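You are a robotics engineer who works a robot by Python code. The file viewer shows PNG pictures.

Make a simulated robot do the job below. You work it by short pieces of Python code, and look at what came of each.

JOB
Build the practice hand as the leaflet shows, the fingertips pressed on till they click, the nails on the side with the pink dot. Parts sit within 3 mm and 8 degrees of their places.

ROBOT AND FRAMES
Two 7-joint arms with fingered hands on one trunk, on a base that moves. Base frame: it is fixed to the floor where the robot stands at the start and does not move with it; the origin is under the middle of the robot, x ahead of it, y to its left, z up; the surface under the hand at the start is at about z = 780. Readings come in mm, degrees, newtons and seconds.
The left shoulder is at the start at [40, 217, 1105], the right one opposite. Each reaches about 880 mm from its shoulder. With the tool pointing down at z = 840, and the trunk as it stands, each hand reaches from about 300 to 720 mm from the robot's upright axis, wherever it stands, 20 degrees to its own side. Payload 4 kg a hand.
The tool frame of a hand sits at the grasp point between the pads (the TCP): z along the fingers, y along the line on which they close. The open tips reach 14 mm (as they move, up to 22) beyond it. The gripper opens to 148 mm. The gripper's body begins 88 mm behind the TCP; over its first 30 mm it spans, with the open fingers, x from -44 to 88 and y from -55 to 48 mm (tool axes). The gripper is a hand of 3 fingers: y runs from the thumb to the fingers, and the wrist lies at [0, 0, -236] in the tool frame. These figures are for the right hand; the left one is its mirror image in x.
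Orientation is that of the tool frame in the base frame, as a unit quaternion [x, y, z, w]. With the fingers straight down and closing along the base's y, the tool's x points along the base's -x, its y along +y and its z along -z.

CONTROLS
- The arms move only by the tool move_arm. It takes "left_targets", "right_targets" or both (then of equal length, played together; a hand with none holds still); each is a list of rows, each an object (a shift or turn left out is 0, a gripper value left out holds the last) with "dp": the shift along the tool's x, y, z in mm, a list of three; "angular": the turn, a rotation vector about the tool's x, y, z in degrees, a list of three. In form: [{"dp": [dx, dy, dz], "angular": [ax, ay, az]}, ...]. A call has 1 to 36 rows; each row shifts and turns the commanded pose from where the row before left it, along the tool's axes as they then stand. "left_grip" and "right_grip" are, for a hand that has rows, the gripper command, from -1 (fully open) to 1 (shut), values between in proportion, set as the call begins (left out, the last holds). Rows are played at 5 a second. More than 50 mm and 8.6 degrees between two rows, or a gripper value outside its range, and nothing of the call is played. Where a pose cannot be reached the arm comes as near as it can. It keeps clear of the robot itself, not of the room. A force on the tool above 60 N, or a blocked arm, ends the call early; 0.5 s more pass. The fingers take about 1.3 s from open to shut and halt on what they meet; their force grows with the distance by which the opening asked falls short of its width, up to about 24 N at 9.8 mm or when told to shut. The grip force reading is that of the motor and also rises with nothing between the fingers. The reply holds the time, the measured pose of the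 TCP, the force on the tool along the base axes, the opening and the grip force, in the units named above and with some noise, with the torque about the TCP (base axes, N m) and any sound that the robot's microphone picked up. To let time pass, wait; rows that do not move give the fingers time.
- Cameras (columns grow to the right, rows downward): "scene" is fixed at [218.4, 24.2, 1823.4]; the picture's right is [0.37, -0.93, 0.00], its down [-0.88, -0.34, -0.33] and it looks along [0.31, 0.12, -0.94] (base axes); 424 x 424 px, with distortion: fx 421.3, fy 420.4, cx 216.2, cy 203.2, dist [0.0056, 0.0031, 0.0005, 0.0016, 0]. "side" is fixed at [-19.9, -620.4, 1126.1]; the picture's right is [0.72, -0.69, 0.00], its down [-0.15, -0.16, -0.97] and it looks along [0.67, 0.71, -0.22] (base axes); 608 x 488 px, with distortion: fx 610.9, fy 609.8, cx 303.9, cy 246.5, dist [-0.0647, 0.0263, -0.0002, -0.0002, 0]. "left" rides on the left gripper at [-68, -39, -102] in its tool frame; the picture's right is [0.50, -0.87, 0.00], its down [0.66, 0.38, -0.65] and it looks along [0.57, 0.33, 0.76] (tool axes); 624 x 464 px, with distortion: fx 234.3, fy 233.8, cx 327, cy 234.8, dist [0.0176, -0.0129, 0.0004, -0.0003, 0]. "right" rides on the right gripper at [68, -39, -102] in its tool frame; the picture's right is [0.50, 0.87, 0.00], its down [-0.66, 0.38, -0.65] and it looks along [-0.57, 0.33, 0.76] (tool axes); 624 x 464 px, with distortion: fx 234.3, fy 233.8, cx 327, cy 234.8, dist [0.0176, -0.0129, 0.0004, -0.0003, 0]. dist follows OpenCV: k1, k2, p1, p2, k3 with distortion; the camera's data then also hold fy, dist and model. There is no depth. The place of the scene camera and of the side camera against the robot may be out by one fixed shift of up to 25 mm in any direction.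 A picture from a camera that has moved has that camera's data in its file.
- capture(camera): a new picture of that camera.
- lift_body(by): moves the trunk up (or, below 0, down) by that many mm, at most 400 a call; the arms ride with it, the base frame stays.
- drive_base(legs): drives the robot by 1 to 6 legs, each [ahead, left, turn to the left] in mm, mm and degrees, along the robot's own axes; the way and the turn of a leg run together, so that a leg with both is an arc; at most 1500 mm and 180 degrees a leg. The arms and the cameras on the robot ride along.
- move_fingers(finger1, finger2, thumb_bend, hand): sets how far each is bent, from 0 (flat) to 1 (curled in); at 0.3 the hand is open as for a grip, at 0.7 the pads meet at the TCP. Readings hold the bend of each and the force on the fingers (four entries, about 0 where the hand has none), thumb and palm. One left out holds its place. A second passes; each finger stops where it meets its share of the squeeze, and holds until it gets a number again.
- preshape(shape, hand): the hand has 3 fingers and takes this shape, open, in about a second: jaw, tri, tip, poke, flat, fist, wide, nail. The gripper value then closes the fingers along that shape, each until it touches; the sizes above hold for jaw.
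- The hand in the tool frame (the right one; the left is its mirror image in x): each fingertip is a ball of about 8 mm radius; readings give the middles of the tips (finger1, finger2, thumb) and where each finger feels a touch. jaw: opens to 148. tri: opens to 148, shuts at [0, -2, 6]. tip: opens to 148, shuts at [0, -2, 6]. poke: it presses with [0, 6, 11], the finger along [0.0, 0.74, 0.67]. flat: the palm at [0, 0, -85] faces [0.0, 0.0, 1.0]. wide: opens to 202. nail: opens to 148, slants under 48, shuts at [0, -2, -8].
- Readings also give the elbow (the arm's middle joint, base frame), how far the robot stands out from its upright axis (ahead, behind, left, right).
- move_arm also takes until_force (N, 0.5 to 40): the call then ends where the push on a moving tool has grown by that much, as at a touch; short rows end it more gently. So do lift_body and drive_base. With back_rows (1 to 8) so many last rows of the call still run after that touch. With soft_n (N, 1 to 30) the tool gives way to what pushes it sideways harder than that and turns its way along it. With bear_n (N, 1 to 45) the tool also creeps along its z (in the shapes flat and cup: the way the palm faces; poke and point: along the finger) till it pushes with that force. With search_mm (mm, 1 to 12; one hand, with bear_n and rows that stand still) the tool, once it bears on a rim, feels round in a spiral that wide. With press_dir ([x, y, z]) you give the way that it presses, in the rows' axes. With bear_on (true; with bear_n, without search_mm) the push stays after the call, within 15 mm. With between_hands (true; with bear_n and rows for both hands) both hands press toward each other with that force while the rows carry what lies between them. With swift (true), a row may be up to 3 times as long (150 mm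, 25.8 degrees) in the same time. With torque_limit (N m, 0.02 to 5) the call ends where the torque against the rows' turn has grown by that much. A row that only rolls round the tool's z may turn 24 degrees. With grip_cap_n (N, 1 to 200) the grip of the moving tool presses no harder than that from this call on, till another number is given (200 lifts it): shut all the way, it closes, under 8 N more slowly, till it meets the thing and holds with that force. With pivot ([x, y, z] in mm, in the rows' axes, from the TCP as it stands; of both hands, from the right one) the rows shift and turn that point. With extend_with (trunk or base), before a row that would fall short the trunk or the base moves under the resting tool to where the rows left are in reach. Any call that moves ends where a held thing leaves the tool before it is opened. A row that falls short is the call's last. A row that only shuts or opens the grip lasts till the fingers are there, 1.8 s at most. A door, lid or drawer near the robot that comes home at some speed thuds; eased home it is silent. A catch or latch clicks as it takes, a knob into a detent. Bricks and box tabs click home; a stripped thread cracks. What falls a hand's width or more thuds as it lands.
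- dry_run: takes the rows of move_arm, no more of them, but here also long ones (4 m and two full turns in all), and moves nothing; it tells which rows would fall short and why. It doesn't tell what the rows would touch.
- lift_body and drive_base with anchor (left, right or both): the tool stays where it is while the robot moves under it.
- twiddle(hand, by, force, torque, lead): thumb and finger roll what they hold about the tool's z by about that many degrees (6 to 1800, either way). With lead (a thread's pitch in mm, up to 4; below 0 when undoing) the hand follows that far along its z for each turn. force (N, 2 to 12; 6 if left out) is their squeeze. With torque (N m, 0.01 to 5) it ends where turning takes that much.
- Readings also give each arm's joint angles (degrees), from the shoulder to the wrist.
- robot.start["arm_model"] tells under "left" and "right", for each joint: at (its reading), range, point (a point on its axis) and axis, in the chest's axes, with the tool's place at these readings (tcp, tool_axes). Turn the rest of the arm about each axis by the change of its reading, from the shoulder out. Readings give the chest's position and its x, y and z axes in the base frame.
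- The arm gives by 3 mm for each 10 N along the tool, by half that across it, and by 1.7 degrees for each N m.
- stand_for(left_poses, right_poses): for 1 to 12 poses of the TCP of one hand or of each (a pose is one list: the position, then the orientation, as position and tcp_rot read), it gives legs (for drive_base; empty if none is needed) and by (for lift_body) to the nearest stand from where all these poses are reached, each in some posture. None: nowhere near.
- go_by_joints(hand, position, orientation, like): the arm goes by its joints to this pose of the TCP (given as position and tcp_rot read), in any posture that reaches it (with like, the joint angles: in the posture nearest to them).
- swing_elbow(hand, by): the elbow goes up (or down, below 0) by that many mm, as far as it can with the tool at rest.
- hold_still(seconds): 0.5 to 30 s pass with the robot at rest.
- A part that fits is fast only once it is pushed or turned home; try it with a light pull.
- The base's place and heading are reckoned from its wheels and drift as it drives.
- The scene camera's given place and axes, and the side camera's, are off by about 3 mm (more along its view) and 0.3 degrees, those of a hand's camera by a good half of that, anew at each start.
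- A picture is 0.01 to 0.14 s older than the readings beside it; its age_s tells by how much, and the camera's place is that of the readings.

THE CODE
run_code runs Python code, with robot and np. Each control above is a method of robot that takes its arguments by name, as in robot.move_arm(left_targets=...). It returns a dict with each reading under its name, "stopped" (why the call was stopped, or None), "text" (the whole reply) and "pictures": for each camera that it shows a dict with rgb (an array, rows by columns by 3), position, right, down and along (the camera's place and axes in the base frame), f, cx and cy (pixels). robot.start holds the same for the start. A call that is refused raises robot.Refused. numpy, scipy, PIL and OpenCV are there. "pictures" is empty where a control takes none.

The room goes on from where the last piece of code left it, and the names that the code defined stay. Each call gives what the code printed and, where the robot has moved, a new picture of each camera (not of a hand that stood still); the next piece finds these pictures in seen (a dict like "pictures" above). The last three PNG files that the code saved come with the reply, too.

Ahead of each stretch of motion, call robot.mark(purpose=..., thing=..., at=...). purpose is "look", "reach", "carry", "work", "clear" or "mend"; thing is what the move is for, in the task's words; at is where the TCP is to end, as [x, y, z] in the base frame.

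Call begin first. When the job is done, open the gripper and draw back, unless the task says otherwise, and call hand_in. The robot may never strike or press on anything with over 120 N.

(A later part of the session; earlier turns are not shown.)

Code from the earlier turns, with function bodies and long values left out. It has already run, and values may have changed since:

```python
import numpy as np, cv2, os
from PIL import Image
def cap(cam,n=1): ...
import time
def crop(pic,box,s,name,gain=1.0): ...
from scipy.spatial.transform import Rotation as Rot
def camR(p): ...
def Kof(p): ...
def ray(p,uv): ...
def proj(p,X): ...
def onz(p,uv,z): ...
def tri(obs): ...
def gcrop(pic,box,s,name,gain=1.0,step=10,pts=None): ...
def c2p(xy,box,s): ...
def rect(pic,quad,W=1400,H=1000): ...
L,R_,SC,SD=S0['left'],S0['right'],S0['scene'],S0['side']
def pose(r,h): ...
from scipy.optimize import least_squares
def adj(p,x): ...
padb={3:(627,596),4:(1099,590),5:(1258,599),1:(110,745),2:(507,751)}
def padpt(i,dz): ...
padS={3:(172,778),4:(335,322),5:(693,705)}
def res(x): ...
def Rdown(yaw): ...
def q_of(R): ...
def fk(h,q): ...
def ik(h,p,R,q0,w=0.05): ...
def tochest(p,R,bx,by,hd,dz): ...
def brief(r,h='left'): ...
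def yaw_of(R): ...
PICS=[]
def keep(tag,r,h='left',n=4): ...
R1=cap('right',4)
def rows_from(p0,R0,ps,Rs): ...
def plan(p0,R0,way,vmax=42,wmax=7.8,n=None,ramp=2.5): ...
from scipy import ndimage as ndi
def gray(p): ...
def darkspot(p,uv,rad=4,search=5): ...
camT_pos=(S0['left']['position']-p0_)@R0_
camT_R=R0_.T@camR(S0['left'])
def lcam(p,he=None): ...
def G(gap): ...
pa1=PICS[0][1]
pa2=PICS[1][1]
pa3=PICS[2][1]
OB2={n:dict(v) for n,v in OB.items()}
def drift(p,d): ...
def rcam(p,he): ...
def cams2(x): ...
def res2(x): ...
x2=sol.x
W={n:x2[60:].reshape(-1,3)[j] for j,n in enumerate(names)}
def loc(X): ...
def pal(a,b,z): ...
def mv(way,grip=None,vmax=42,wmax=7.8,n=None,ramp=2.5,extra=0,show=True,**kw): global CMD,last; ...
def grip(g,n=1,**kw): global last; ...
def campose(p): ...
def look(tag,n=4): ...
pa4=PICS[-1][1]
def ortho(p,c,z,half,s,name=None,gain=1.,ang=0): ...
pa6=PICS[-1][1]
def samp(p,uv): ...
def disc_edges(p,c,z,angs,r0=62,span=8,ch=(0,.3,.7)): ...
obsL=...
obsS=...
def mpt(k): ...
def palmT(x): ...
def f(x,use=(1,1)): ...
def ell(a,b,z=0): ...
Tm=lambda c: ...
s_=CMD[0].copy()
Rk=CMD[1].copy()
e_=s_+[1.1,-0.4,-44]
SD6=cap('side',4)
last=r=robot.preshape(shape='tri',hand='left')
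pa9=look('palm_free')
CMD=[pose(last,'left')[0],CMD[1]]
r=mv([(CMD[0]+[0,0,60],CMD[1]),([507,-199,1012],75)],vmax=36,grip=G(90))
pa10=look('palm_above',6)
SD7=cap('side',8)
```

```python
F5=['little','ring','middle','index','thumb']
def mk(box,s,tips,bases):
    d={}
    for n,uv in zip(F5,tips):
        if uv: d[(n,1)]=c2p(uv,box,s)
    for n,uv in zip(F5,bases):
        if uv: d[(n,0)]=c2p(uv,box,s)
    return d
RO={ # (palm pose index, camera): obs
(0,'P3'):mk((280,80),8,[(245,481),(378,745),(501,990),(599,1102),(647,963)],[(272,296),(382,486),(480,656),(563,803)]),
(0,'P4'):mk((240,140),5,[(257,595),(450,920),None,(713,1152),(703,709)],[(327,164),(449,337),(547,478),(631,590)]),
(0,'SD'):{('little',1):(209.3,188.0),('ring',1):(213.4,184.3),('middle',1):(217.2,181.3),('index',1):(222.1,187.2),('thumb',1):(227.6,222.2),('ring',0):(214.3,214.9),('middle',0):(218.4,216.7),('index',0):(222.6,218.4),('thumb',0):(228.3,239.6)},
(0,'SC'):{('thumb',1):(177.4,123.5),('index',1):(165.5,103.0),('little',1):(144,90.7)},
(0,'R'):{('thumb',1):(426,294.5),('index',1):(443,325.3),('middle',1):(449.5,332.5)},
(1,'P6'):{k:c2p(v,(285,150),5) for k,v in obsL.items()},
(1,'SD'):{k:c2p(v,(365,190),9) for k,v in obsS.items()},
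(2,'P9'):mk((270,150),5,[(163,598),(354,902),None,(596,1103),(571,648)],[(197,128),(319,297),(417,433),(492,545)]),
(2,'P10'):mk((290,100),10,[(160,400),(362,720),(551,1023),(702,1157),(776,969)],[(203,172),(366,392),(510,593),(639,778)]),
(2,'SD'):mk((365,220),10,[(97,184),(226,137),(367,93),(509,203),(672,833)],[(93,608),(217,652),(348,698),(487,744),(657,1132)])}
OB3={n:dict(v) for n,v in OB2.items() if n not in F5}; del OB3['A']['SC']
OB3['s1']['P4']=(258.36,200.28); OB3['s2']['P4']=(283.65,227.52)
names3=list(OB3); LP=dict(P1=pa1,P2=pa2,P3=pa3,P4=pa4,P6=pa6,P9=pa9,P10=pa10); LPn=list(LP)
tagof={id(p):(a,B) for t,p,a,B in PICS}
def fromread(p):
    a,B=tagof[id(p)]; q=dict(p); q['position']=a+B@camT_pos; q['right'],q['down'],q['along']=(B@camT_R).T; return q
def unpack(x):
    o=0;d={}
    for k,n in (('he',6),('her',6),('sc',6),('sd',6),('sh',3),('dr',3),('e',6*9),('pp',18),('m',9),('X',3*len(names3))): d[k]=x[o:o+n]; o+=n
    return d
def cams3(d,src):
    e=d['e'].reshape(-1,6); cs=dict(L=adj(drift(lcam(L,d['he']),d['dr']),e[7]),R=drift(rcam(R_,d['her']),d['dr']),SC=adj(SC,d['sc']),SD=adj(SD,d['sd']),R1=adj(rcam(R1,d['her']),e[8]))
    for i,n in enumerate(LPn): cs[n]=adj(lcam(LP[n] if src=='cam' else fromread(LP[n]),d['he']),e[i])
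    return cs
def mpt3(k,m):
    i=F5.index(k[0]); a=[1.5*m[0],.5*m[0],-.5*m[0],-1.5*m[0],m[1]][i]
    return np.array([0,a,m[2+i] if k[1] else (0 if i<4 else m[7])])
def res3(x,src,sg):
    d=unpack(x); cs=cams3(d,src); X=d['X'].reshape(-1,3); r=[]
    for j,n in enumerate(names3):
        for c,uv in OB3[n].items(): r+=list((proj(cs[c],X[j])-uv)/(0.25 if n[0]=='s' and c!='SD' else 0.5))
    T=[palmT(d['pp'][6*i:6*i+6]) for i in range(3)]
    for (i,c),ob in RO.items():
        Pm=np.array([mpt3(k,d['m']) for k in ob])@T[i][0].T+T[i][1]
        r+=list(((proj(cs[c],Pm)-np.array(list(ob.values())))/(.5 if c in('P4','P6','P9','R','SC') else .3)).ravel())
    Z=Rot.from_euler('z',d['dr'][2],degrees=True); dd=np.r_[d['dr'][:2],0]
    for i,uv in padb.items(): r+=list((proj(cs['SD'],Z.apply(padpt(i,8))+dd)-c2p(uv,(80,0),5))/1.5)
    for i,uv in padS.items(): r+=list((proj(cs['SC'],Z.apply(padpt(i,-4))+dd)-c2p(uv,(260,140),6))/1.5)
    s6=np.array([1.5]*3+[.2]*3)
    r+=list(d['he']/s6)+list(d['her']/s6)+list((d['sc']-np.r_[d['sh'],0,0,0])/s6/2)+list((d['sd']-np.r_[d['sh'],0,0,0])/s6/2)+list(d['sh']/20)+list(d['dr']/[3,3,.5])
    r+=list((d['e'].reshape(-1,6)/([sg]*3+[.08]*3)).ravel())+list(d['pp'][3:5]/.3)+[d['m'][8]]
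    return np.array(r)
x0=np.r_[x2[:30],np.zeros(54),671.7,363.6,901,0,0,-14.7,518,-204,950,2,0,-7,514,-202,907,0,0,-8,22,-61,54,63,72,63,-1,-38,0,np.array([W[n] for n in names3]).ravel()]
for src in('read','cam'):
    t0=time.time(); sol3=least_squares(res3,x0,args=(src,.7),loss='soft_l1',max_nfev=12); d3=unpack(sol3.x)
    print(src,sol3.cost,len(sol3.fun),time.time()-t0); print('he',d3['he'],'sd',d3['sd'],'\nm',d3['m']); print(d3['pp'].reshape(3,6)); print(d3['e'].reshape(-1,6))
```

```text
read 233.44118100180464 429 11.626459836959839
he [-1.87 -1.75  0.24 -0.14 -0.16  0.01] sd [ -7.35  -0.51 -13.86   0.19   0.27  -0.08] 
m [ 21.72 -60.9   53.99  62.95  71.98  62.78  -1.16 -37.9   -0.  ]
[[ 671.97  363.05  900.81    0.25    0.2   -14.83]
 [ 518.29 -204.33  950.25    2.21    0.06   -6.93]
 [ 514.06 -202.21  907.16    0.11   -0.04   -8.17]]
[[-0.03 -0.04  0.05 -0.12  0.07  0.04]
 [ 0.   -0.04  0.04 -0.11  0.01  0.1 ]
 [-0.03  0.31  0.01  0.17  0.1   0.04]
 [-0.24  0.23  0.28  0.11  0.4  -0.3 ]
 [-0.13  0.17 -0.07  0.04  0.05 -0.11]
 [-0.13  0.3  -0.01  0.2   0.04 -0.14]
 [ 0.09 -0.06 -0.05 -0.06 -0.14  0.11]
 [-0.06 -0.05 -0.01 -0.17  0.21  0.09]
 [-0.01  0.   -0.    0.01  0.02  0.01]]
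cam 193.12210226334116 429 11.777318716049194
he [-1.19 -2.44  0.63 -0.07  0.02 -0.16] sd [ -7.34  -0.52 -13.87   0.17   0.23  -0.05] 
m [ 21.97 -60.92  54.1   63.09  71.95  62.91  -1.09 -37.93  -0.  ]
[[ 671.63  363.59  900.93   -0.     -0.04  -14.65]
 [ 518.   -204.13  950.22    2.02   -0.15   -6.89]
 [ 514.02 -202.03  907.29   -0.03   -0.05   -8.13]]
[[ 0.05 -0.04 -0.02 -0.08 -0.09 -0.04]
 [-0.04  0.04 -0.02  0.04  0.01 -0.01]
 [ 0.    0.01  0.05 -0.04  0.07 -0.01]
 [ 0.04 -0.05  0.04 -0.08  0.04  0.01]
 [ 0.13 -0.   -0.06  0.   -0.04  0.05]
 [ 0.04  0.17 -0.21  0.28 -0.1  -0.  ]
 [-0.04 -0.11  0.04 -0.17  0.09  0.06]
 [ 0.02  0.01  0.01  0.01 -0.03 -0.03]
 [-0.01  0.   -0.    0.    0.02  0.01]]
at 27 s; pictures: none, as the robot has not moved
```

```python
for src in('read','cam'):
    t0=time.time(); sol3=least_squares(res3,x0,args=(src,.7),method='trf',x_scale='jac',max_nfev=10); d3=unpack(sol3.x)
    print(src,sol3.cost,len(sol3.fun),time.time()-t0,sol3.status); print('he',d3['he'],'sd',d3['sd'],'sc',d3['sc'],'\nm',d3['m']); print(d3['pp'].reshape(3,6)); print(d3['e'].reshape(-1,6))
CS=cams3(d3,'cam'); T3=[palmT(d3['pp'][6*i:6*i+6]) for i in range(3)]
for (i,c),ob in RO.items():
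    Pm=np.array([mpt3(k,d3['m']) for k in ob])@T3[i][0].T+T3[i][1]
    print(i,c,np.round(proj(CS[c],Pm)-np.array(list(ob.values())),1).tolist())
```

```text
read 105.89647419567932 429 11.939541101455688 2
he [-3.58 -1.86 -1.31  0.08  0.21  0.07] sd [ -6.23   1.32 -13.37  -0.06  -0.04  -0.05] sc [ -7.34  -0.87 -13.97  -0.2    0.25   0.49] 
m [ 22.09 -61.13  52.7   61.8   70.42  61.71  -2.08 -36.85  -0.  ]
[[ 672.53  362.56  901.8     0.13   -0.42  -14.79]
 [ 519.91 -203.84  953.35    2.47   -0.94   -6.99]
 [ 514.68 -201.98  910.14    0.12   -0.56   -8.83]]
[[ 0.12 -0.37  0.12 -0.02 -0.02 -0.02]
 [ 0.47 -0.31 -0.04 -0.03 -0.03  0.03]
 [-0.06  0.94  0.23  0.05  0.02 -0.  ]
 [-0.06 -0.02  0.48  0.01  0.09 -0.07]
 [ 0.18 -0.51 -0.14 -0.04 -0.01  0.02]
 [-0.36  0.6   0.47 -0.03  0.    0.03]
 [ 0.04 -0.4  -0.18 -0.04 -0.03 -0.  ]
 [-0.33 -0.13 -0.69 -0.02  0.01  0.  ]
 [-0.29  0.06 -0.16  0.    0.03  0.01]]
cam 103.61810287044815 429 16.678253412246704 2
he [-1.27 -1.89 -0.45 -0.04  0.17 -0.1 ] sd [ -4.15   1.88 -14.61   0.05  -0.06   0.09] sc [ -6.23  -0.48 -14.06  -0.17   0.31   0.6 ] 
m [ 21.97 -60.86  52.57  61.6   70.1   61.43  -2.16 -36.79  -0.  ]
[[ 671.41  363.89  903.12    0.17   -0.36  -14.67]
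 [ 518.27 -203.83  953.91    2.41   -0.89   -6.93]
 [ 513.98 -201.21  910.69    0.19   -0.59   -8.69]]
[[ 0.58 -0.5  -0.26 -0.04 -0.05 -0.  ]
 [-0.29  0.33 -0.39  0.02  0.03  0.  ]
 [ 0.22  0.4   0.75  0.05  0.03 -0.  ]
 [-0.05 -0.3  -0.39 -0.02  0.06 -0.03]
 [ 0.38 -0.37  0.69 -0.04 -0.    0.03]
 [-0.25  0.23 -0.86 -0.02  0.01  0.03]
 [-0.36 -0.05  0.4  -0.03 -0.02 -0.01]
 [ 0.07 -0.28  0.15 -0.03 -0.02 -0.01]
 [-0.22  0.18 -0.1   0.01  0.02  0.01]]
0 P3 [[-0.0, -0.3], [0.0, 0.2], [0.1, 0.2], [0.2, 0.4], [0.5, -0.3], [0.3, -0.0], [-0.1, -0.0], [-0.6, -0.3], [-0.5, -0.1]]
0 P4 [[-0.0, -0.2], [0.1, -0.4], [0.2, -0.2], [1.0, -0.4], [0.1, -0.3], [-0.1, 0.3], [-0.2, 0.5], [-0.9, 1.6]]
0 SD [[0.2, -0.4], [-0.2, 0.1], [-0.1, -0.0], [-0.7, -0.2], [0.3, -0.2], [0.0, 0.2], [-0.1, 0.1], [-0.2, 0.1], [0.1, 0.2]]
0 SC [[-0.1, 0.1], [-0.0, 0.5], [0.1, 0.3]]
0 R [[0.0, 0.1], [-0.3, -0.2], [-0.3, 0.1]]
1 P6 [[-0.7, -0.2], [0.2, -0.1], [0.5, 0.5], [0.7, -0.4], [1.6, 0.2], [-0.6, 0.5], [-0.9, -0.1], [-0.6, -0.4]]
1 SD [[0.3, -0.5], [-0.1, 0.3], [0.1, 0.0], [0.3, 0.2], [-0.4, -0.0], [-0.4, 0.2], [0.1, -0.1]]
2 P9 [[-0.4, -0.4], [-0.2, 0.1], [0.5, -0.4], [0.2, -0.1], [0.3, 0.2], [-0.0, 0.4], [-0.4, 0.3], [0.3, 0.1]]
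2 P10 [[-0.1, -0.2], [-0.1, 0.3], [-0.1, -0.1], [-0.0, 0.1], [0.3, -0.2], [0.3, -0.3], [0.1, 0.3], [-0.0, 0.3], [-0.2, -0.2]]
2 SD [[0.5, -0.5], [0.5, -0.1], [0.1, 0.1], [-0.2, 0.3], [-0.2, -0.4], [-0.1, 0.1], [-0.0, 0.1], [-0.0, 0.0], [-0.1, 0.2], [-0.2, -0.0]]
at 27 s; pictures: none, as the robot has not moved
```

```python
he_cam=d3['he'].copy(); he_read=np.array([-3.58,-1.86,-1.31,0.08,0.21,0.07])
SDc=CS['SD']; SCc=CS['SC']; sdx=d3['sd'].copy(); scx=d3['sc'].copy()
W.update({n:d3['X'].reshape(-1,3)[j] for j,n in enumerate(names3)})
ROD={n:T3[2][0]@mpt3((n,1),d3['m'])+T3[2][1] for n in F5}; print(ROD); print({n:W[n] for n in W if n[0]=='s'})
CT=camT_pos+he_read[:3]; CR=Rot.from_rotvec(np.radians(he_read[3:])).as_matrix()@camT_R
def setpose(p,pos,Rm):
    q=dict(p); q['position']=np.array(pos,float); q['right'],q['down'],q['along']=Rm.T; return q
def tcam(p): return setpose(p,CT,CR)
def best(p,r):
    a,B=pose(r,'left'); c=lcam(p,he_cam); B2=camR(c)@CR.T; a2=c['position']-B2@CT
    Bm=Rot.from_matrix([B,B2]).mean().as_matrix(); return (a+a2)/2,Bm,a2-a
TP=None
def look(tag,n=3):
    global TP
    p=keep(tag,last,n=n); a,B,d=best(p,last); TP=(a,B); p=setpose(p,a+B@CT,B@CR); p['tool']=(a,B); p['tag']=tag; VIEW[tag]=p
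    print('   tool',a,'yaw %.2f'%yaw_of(B),'cam-read',d,'vs cmd',a-CMD[0]); return p
VIEW={}
def side(n=4):
    p=cap('side',n); return adj(p,sdx)
a,B,d=best(pa10,last); print(a,d); CMD[0]=a.copy()
g_=W['s8']+[0,0,-1.0]
robot.mark(purpose='reach',thing='blue segment for the index finger',at=g_.tolist())
r=mv([([509,-130,1010],80),(g_+[-2,-35,85],101),(g_+[0,0,40],105.5)],grip=G(31),vmax=45,ramp=3)
pv=look('s8_hover'); print(r['left_fingertips'])
uv=darkspot(pv,proj(pv,W['s8']),rad=5); print(uv,proj(pv,W['s8']),onz(pv,uv,W['s8'][2])-W['s8'])
gcrop(pv,(220,90,430,280),5,'a.png',1.2,step=10,pts=proj(pv,np.array([W['s8'],W['s7']])))
sd=side(); gcrop(sd,(170,220,290,340),8,'b.png',1.3,step=10)
```

```text
{'little': array([ 518.42, -168.8 ,  963.41]), 'ring': array([ 515.01, -190.55,  972.34]), 'middle': array([ 511.6 , -212.29,  980.73]), 'index': array([ 508.37, -233.98,  971.96]), 'thumb': array([ 504.81, -261.36,  908.24])}
{'s0': array([599.83, 419.76, 804.66]), 's1': array([590.41, 382.93, 814.2 ]), 's2': array([581.19, 346.  , 814.5 ]), 's3': array([571.8 , 309.39, 805.2 ]), 's4': array([562.45, 272.48, 822.79]), 's5': array([553.11, 236.32, 814.48]), 's6': array([543.75, 199.36, 823.37]), 's7': array([534.3 , 162.69, 805.02]), 's8': array([524.36, 124.95, 824.18])}
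[ 507.17 -197.59 1013.34] [-0.67 -0.17 -1.33]
t 30.2 stop None p [525.  123.4 863. ] yaw 105.7 zax [0.002, -0.004, -1.0] F [-0.4, -0.2, 0.1] M [0.03, 0.0, -0.01] gap 31.5 gf 0.1
   > left joints allow a turn about the tool's z of: [240.0, -110.0]
   rows 12 err [ 0.64 -1.55 -0.18] rot [-0.23 -0.11  0.19]
   tool [524.89 123.28 863.29] yaw 105.65 cam-read [-0.22 -0.24  0.58] vs cmd [ 0.53 -1.67  0.11]
[[-20.2, 12.6, 4.7], [20.1, 11.4, 5.4], [-0.1, -23.5, 6.5]]
[324.87 183.23] [322.6  185.65] [1.96 1.39 0.  ]
at 30 s; pictures: scene, left, side, a.png, b.png
```

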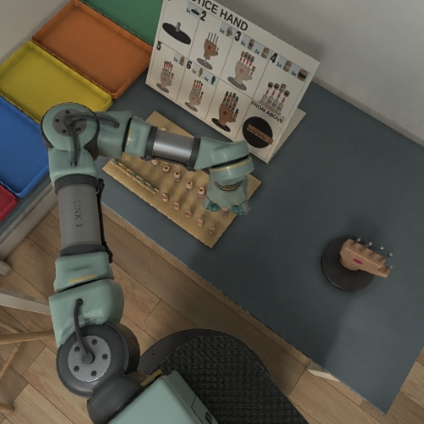

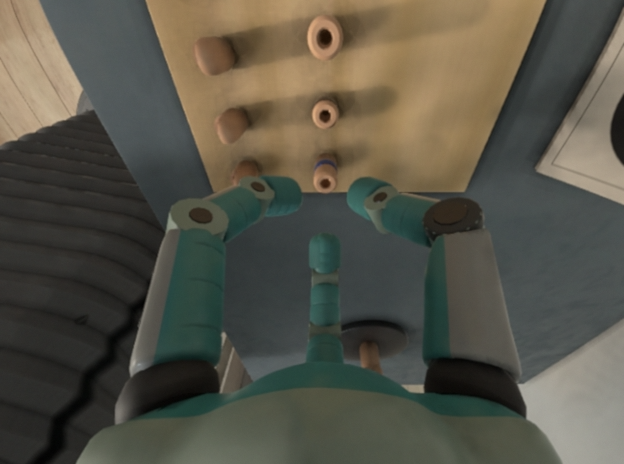

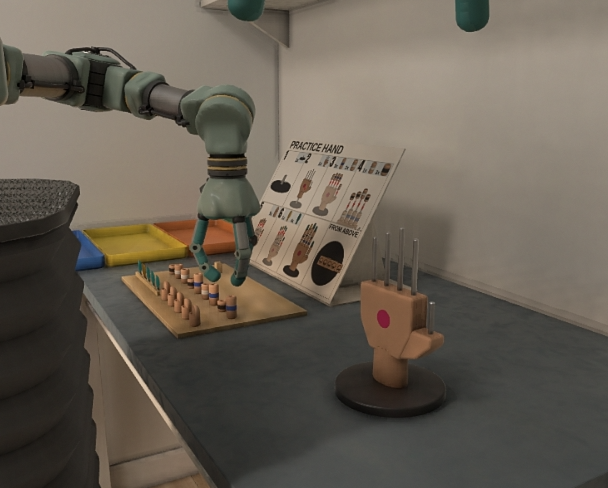

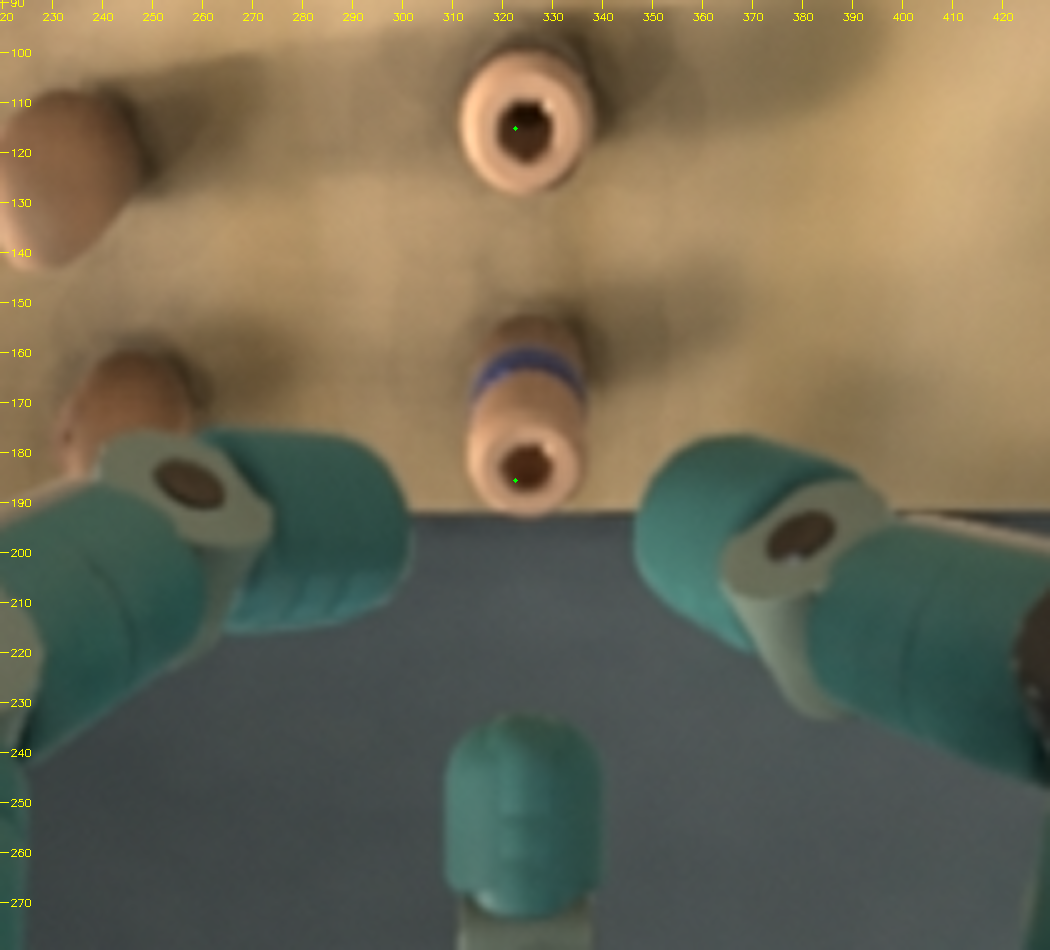

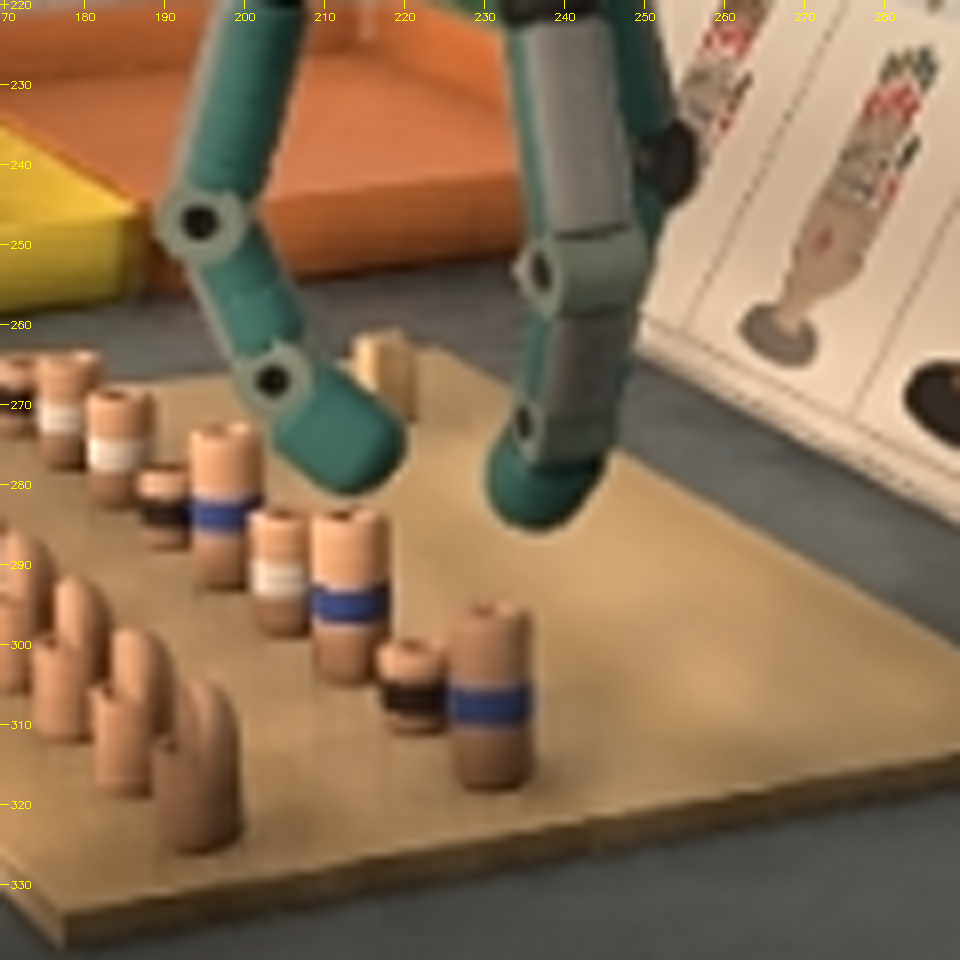

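```python
for n,z in(('s6',822.3),('s7',804.3),('s8',822.3)):
    uv=darkspot(pv,proj(pv,W[n])+[2,0],rad=7); print(n,uv,onz(pv,uv,z))
tg=onz(pv,darkspot(pv,(325,183),rad=6),822.3); tg[2]=820.8
def rel(tg): return CMD[0]+(np.array(tg)-TP[0])
e_=rel(tg)
r=mv([(e_+[0,0,18],105.5),(e_,105.5)],vmax=16,ramp=2)
pv0=look('s8_low')
r=grip(1.0,grip_cap_n=10)
pv=look('s8_grip')
a=gcrop(pv0,(270,150,380,280),6,'a.png',1.3,step=10); b=gcrop(pv,(270,150,380,280),6,'a.png',1.3,step=10); Image.fromarray(np.hstack([a,b])).save('a.png')
sd=side(); gcrop(sd,(190,250,270,330),10,'b.png',1.5,step=10); print(r.get('left_touch'))
```

```text
s6 [324.8   36.89] [545.34 199.11 822.3 ]
s7 [324.56 115.63] [535.42 162.02 804.3 ]
s8 [324.76 183.19] [525.99 125.39 822.3 ]
t 31.6 stop None p [525.3 125.8 820.4] yaw 105.7 zax [0.002, -0.001, -1.0] F [-0.5, 0.4, -0.5] M [-0.03, -0.03, 0.0] gap 31.5 gf 0.1
   > left joints allow a turn about the tool's z of: [250.0, -110.0]
   rows 5 err [-0.16 -1.26 -0.29] rot [-0.07 -0.09  0.19]
   tool [524.78 124.98 820.94] yaw 105.64 cam-read [-1.05 -1.64  1.08] vs cmd [-0.69 -2.09  0.25]
t 33.1 stop None p [525.4 125.8 820.3] yaw 105.7 zax [0.005, -0.004, -1.0] F [0.1, 0.1, -0.8] M [0.02, 0.0, 0.01] gap 13.1 gf 10.1
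   > left joints allow a turn about the tool's z of: [250.0, -110.0]
   tips [[-13.0, 7.1, 4.9], [12.0, 7.1, 4.0], [-0.3, -11.7, 4.8]] ff [7.9, 6.7, 0.1, 0.1, 8.0, 0.1]
   tool [524.92 124.95 820.9 ] yaw 105.65 cam-read [-0.96 -1.7   1.21] vs cmd [-0.54 -2.11  0.21]
[[-8.1, 4.1, 5.1], [6.7, 6.8, 5.4], [-1.0, -6.5, 6.2]]
at 33 s; pictures: scene, left, side, a.png, b.png
```

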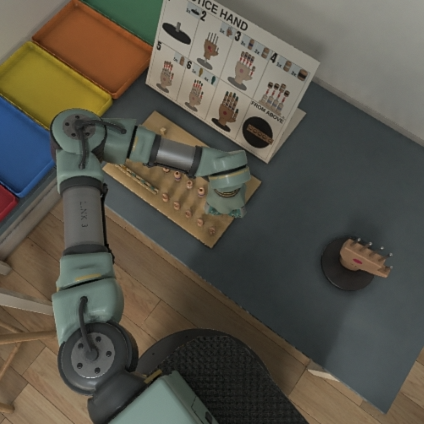

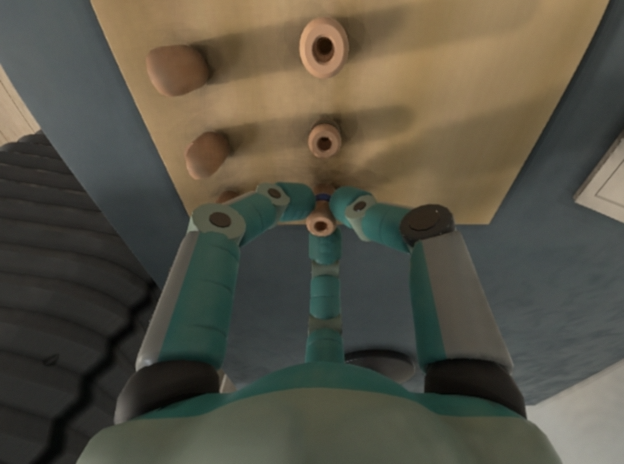

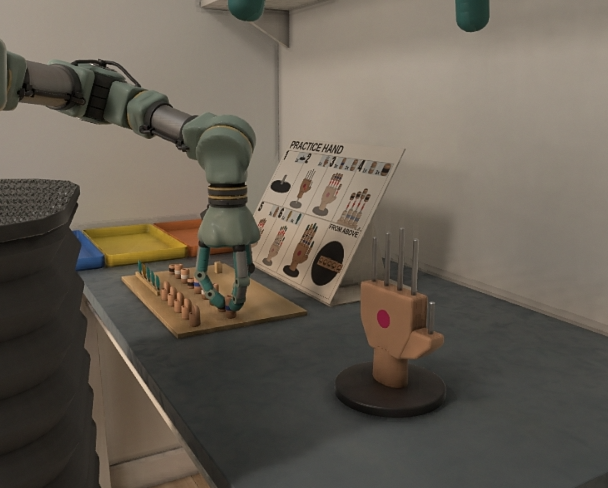

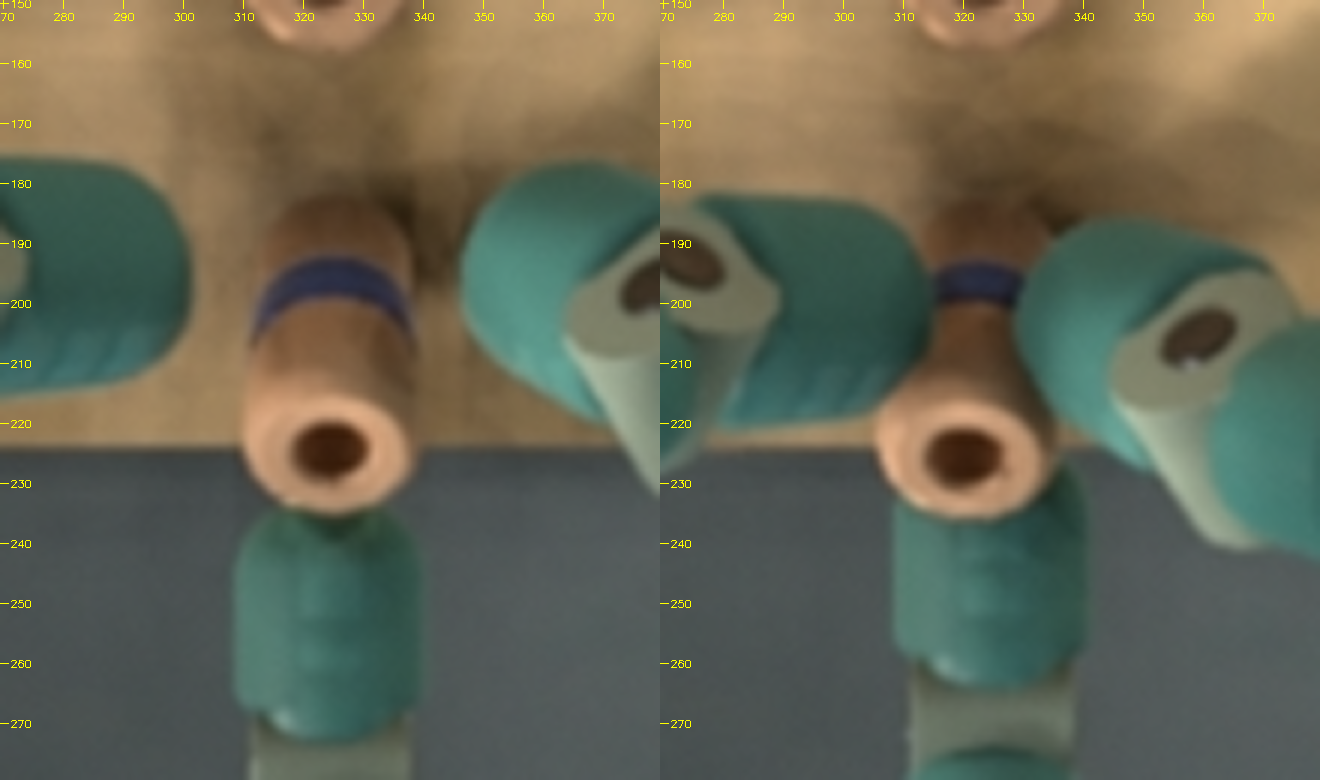

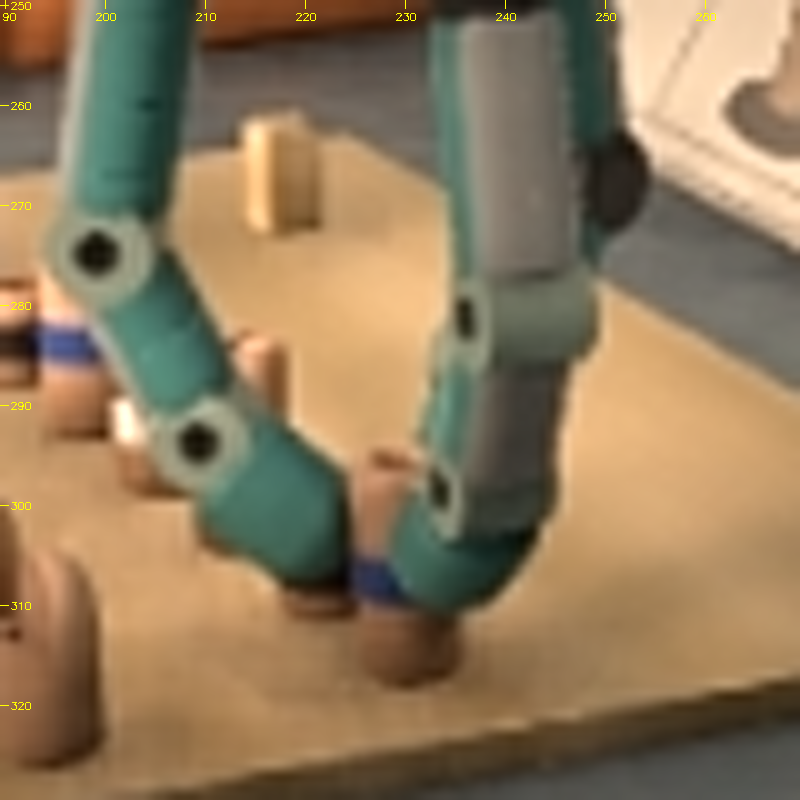

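```python
def intool(p,uv,zt):
    o,d=ray(tcam(p),uv); return o+d*(zt-o[2])/d[2]
print('top before',intool(pv0,darkspot(pv0,(324.4,224.6),rad=7),-1.4),'after',intool(pv,darkspot(pv,(320,225.6),rad=7),-1.4))
CMD[0]+=0.6*(TP[0]-CMD[0])
h_=ROD['index']+[0,0,35+8]
robot.mark(purpose='carry',thing='blue segment onto the index rod',at=h_.tolist())
s_=CMD[0].copy()
r=mv([(s_+[0,0,28],105.5),(s_+[-4,-60,125],107),(h_+[-12,75,22],110.5),(h_,111.6)],vmax=45,ramp=3)
pv=look('index1'); sd=side(); print(r['left_fingertips'],r['left_finger forces'])
gcrop(pv,(280,130,370,260),8,'a.png',1.3,step=10,pts=proj(pv,np.array([ROD[n] for n in F5])))
gcrop(sd,(370,170,450,270),10,'b.png',1.5,step=5,pts=proj(sd,np.array([ROD[n] for n in F5])))
```

```text
top before [ 0.37 -0.25 -1.4 ] after [-0.15  2.17 -1.4 ]
t 37.2 stop None p [ 507.8 -233.8 1016.6] yaw 111.8 zax [0.006, -0.002, -1.0] F [0.5, -0.3, -0.3] M [-0.03, 0.01, 0.04] gap 13.0 gf 10.1
   > left joints allow a turn about the tool's z of: [240.0, -120.0]
   rows 14 err [-0.57  0.18  1.64] rot [-0.1  -0.35  0.16]
   tool [ 506.9  -234.38 1016.85] yaw 111.75 cam-read [-1.79 -1.17  0.51] vs cmd [-1.47 -0.4   1.89]
[[-13.0, 7.1, 4.9], [12.0, 7.1, 4.0], [-0.3, -11.7, 4.8]] [8.9, 7.2, 0.0, 0.0, 7.9, 0.0]
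at 37 s; pictures: scene, left, side, a.png, b.png
```

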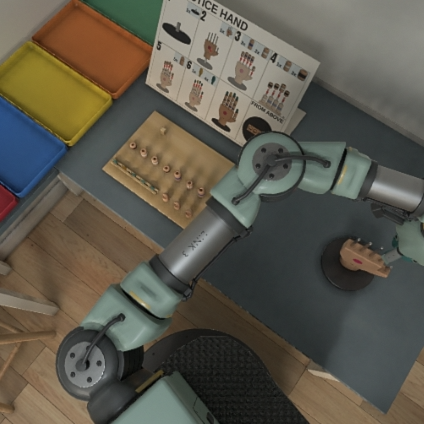

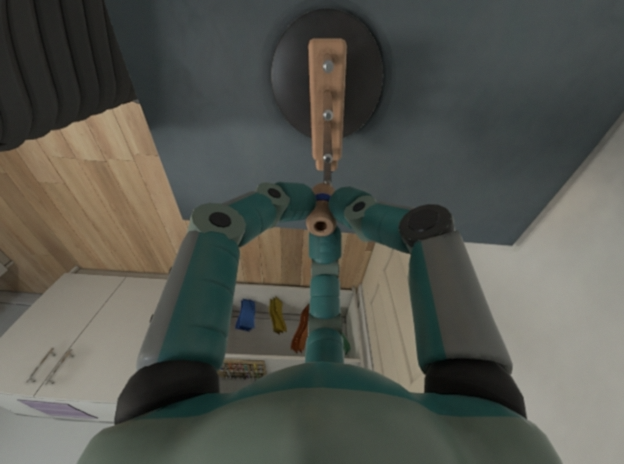

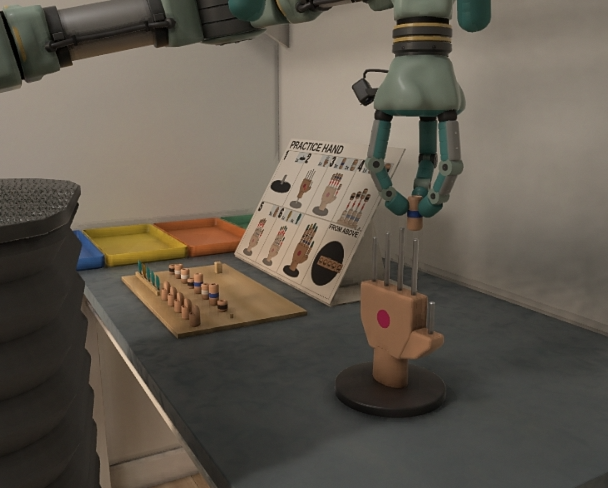

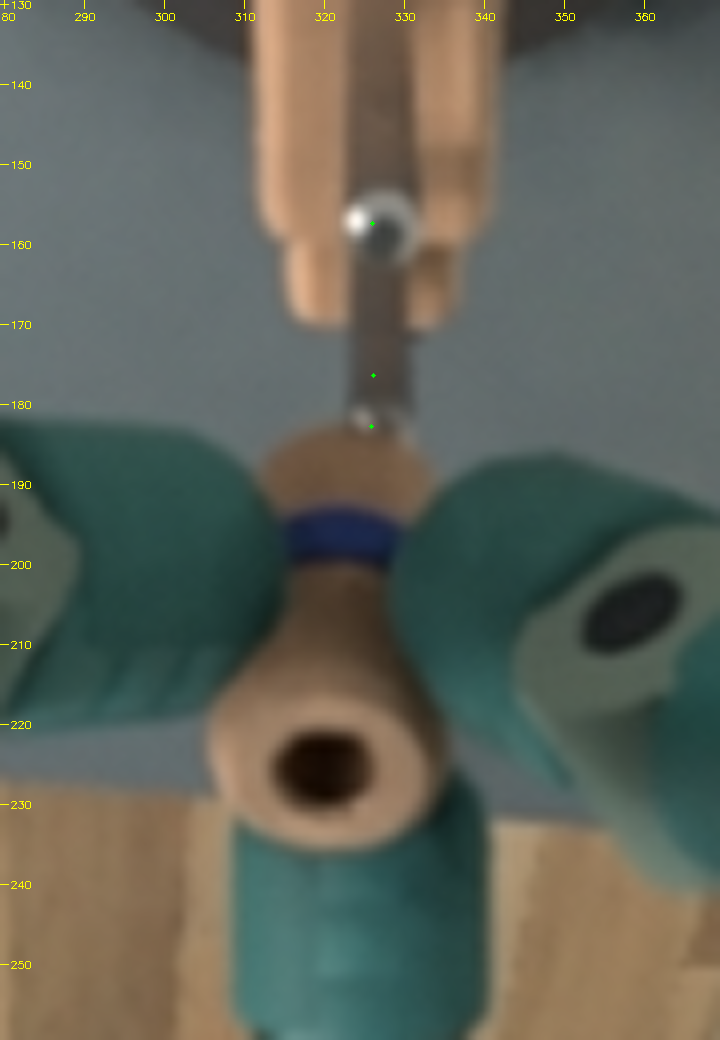

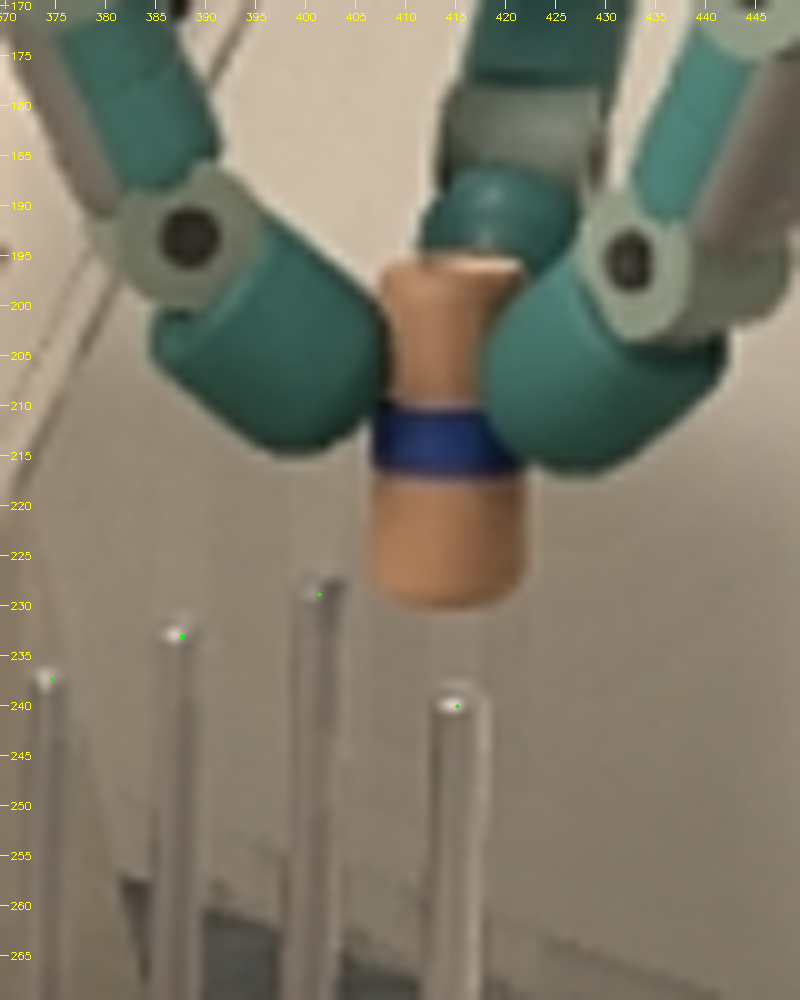

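```python
def axis_of(tx,ty): a=np.array([np.tan(np.radians(tx)),np.tan(np.radians(ty)),1.]); return a/np.linalg.norm(a)
def basis(a):
    e1=np.cross([0,1,0],a); e1/=np.linalg.norm(e1); return e1,np.cross(a,e1)
TH=np.linspace(0,2*np.pi,120,endpoint=False)
def circ(c,a,r,t=TH):
    e1,e2=basis(a); return c+r*(np.outer(np.cos(t),e1)+np.outer(np.sin(t),e2))
def cylpts(b,a,Ln,Rr,fil=1.8):
    out=[]
    for ph in np.radians([0,22,45,68,90]):
        rr=Rr-fil+fil*np.cos(ph); dz=fil-fil*np.sin(ph)
        out+= [circ(b+a*dz,a,rr),circ(b+a*(Ln-dz),a,rr)]
    return np.vstack(out)
def hull(p,X):
    uv=proj(p,X); from scipy.spatial import ConvexHull
    h=ConvexHull(uv); return uv[h.vertices],h.equations
def resample(poly,step):
    Q=np.vstack([poly,poly[:1]]); s=np.r_[0,np.cumsum(np.linalg.norm(np.diff(Q,axis=0),axis=1))]; t=np.arange(0,s[-1],step)
    at=lambda t:np.c_[np.interp(t%s[-1],s,Q[:,0]),np.interp(t%s[-1],s,Q[:,1])]
    P_=at(t); T_=at(t+.5)-at(t-.5); N_=np.c_[T_[:,1],-T_[:,0]]; N_/=np.linalg.norm(N_,axis=1)[:,None]
    if ((P_-P_.mean(0))*N_).sum()<0: N_=-N_
    return P_,N_
def sampl(p,uv):
    f=p['frgb']; uv=np.asarray(uv,np.float32); sh=uv.shape[:-1]; u2=uv.reshape(-1,sh[-1],2)
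    return np.stack([ndi.map_coordinates(f[...,c],[u2[...,1],u2[...,0]],order=1,mode='nearest') for c in range(3)],-1).reshape(sh+(3,))
def skin(c): return (c[...,0]-c[...,1])/(c.sum(-1)+15)
def edges(p,P_,N_,rng=3,inside=lambda c:skin(c)>.075,outside=lambda c:(skin(c)<.05)&(skin(c)>-.04),w=1.8,mincon=12):
    t=np.arange(-rng-w,rng+w+.01,.1); C=sampl(p,P_[:,None]+N_[:,None]*t[None,:,None]); k=int(round(w/.1)); out=[]
    for i in range(len(P_)):
        ci,co=C[i,:-2*k],C[i,2*k:]; ok=inside(ci)&outside(co)
        if not ok.any(): continue
        g=np.linalg.norm(C[i,k+6:len(t)-k+6]-C[i,k-6:len(t)-k-6],axis=1); j=np.argmax(g*ok)
        if j in(0,len(g)-1) or g[j]<mincon*.5 or g[j]<g[max(j-1,0)] or g[j]<g[min(j+1,len(g)-1)]: continue
        d=co[j]-ci[j]
        if np.linalg.norm(d)<mincon: continue
        s=np.clip((C[i,j:j+2*k+1]-ci[j])@d/(d@d),0,1); out.append(P_[i]+N_[i]*(t[j+k]+(0.5-s.mean())*2*w))
    return np.array(out).reshape(-1,2)
def sdist(eq,E_): return (E_@eq[:,:2].T+eq[:,2]).max(1)
def shifted(p,d): q=dict(p); q['position']=p['position']+d; return q
def rodshift(p,rods,rng=3.):
    """image shift of the rod tips against their predicted places"""
    g=np.arange(-rng,rng+.01,.15); out={}
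    for n in rods:
        c=proj(p,ROD[n]); ring=proj(p,circ(ROD[n],np.array([0,0,1.]),3.0,TH[::4])); N_=ring-c; N_/=np.linalg.norm(N_,axis=1)[:,None]
        D=np.stack(np.meshgrid(g,g),-1).reshape(-1,1,2)
        e=np.linalg.norm(sampl(p,ring+D+N_*.7)-sampl(p,ring+D-N_*.7),axis=-1)
        sc=np.sqrt(np.minimum(e,70)).mean(1); out[n]=c+D[np.argmax(sc),0]
    return out
def fitseg(pv,sd,Ln,zt,rods,holeuv=None,Rr=8.4,show=True,tips=None):
    a0,B=pv['tool']; top=a0+B@np.array([0,1.5,zt])
    hole=darkspot(pv,proj(pv,top) if holeuv is None else holeuv,rad=7.5)
    tips=tips or rodshift(pv,rods)
    o,d=ray(pv,hole); top=o+d*(top[2]-o[2])/d[2]
    x=np.r_[top-[0,0,Ln],0,0,0,0,0]
    for it,rng in enumerate((4,2.5,1.5)):
        X=cylpts(x[:3],axis_of(*x[3:5]),Ln,Rr); pl=shifted(pv,x[5:8])
        EL=edges(pl,*resample(hull(pl,X)[0],1.),rng=rng); ES=edges(sd,*resample(hull(sd,X)[0],.8),rng=rng,w=1.5)
        def f(x):
            ax=axis_of(*x[3:5]); X=cylpts(x[:3],ax,Ln,Rr); pl=shifted(pv,x[5:8]); r=[]
            if len(EL): r+=list(sdist(hull(pl,X)[1],EL)/.6)
            if len(ES): r+=list(sdist(hull(sd,X)[1],ES)/.5)
            r+=list((proj(pl,x[:3]+ax*Ln)-hole)/.2)
            for n,uv in tips.items(): r+=list((proj(pl,ROD[n])-uv)/.35)
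            r+=list(x[5:8]/.8)+[(x[2]+Ln-x[7]-(a0[2]-zt))/2]+list(x[3:5]/5)
            return np.array(r)
        s=least_squares(f,x,loss='soft_l1',x_scale='jac',diff_step=None,max_nfev=15); x=s.x
    ax=axis_of(*x[3:5]); pl=shifted(pv,x[5:8]); X=cylpts(x[:3],ax,Ln,Rr)
    print('bottom',x[:3],'lean',x[3:5],'cam shift',x[5:8],'n',len(EL),len(ES),'cost %.1f'%s.cost,'top in tool',(x[:3]+ax*Ln-a0-x[5:8])@B)
    if show:
        ims=[]
        for p,E_,half,sc in((pl,EL,(35,60),7),(sd,ES,(25,42),10)):
            c=proj(p,x[:3]).astype(int); box=(c[0]-half[0],c[1]-half[1],c[0]+half[0],c[1]+half[1])
            im=gcrop(p,box,sc,'a.png',1.3,pts=resample(hull(p,X)[0],1.5)[0]); T_=lambda u:tuple(np.round((np.array(u)-box[:2]+.5)*sc-.5).astype(int).tolist())
            for e in E_: cv2.circle(im,T_(e),1,(255,0,0),-1)
            for n in F5:
                for e in proj(p,circ(ROD[n],np.array([0,0,1.]),3.0,TH[::10])): cv2.circle(im,T_(e),1,(255,255,0),-1)
            cv2.circle(im,T_(proj(p,x[:3]+ax*Ln)),2,(0,255,255),-1); ims.append(im)
        Image.fromarray(np.hstack(ims)).save('a.png')
    return x
t0=time.time(); xs=fitseg(pv,sd,36,-2.5,['little','ring','middle']); print(time.time()-t0, ROD['index']-xs[:3])
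```

```text
bottom [ 505.17 -234.48  984.38] lean [-1.65  2.63] cam shift [-0.88  0.46  0.02] n 17 64 cost 35.5 top in tool [-1.71  1.34 -3.46]
1.3221745491027832 [  3.2    0.5  -12.42]
at 37 s; pictures: a.png
```

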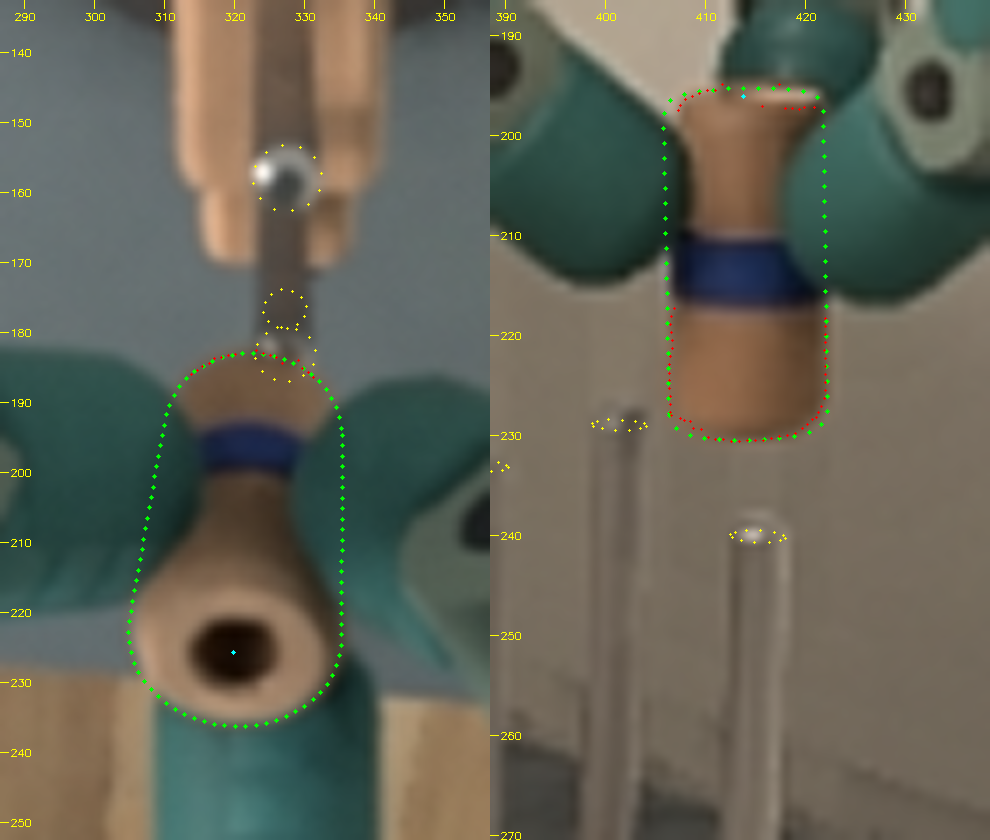

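```python
def drawfit(p,X,c,half,sc,E_=None,extra=None):
    c=np.array(c).astype(int); box=(c[0]-half[0],c[1]-half[1],c[0]+half[0],c[1]+half[1])
    im=gcrop(p,box,sc,'tmp.jpg',1.3,pts=resample(hull(p,X)[0],1.5)[0]); T_=lambda u:tuple(np.round((np.array(u)-box[:2]+.5)*sc-.5).astype(int).tolist())
    if E_ is not None:
        for e in E_: cv2.circle(im,T_(e),1,(255,0,0),-1)
    if extra is not None:
        for e in extra: cv2.circle(im,T_(e),1,(255,255,0),-1)
    return im
a0,B=pv0['tool']; hole=darkspot(pv0,(324.4,224.6),rad=7.5); print(hole)
ims=[]
for Ln,Rr,fil in((36,8,2),(37,8,2),(38,8,2)):
    o,d=ray(pv0,hole); top=o+d*(a0[2]+3.2-o[2])/d[2]; z=np.array([0,0,1.])
    ims.append(drawfit(pv0,cylpts(top-Ln*z,z,Ln,Rr,fil),(325,208),(22,35),12,extra=proj(pv0,circ(top,z,3.6,TH[::6]))))
Image.fromarray(np.hstack(ims)).save('a.png')
gcrop(sd,(400,188,430,245),18,'b.png',1.5,step=5)
gcrop(SD7,(160,255,245,328),14,'c.png',1.4,step=5)
```

```text
[324.38 224.79]
at 37 s; pictures: a.png, b.png, c.png
```

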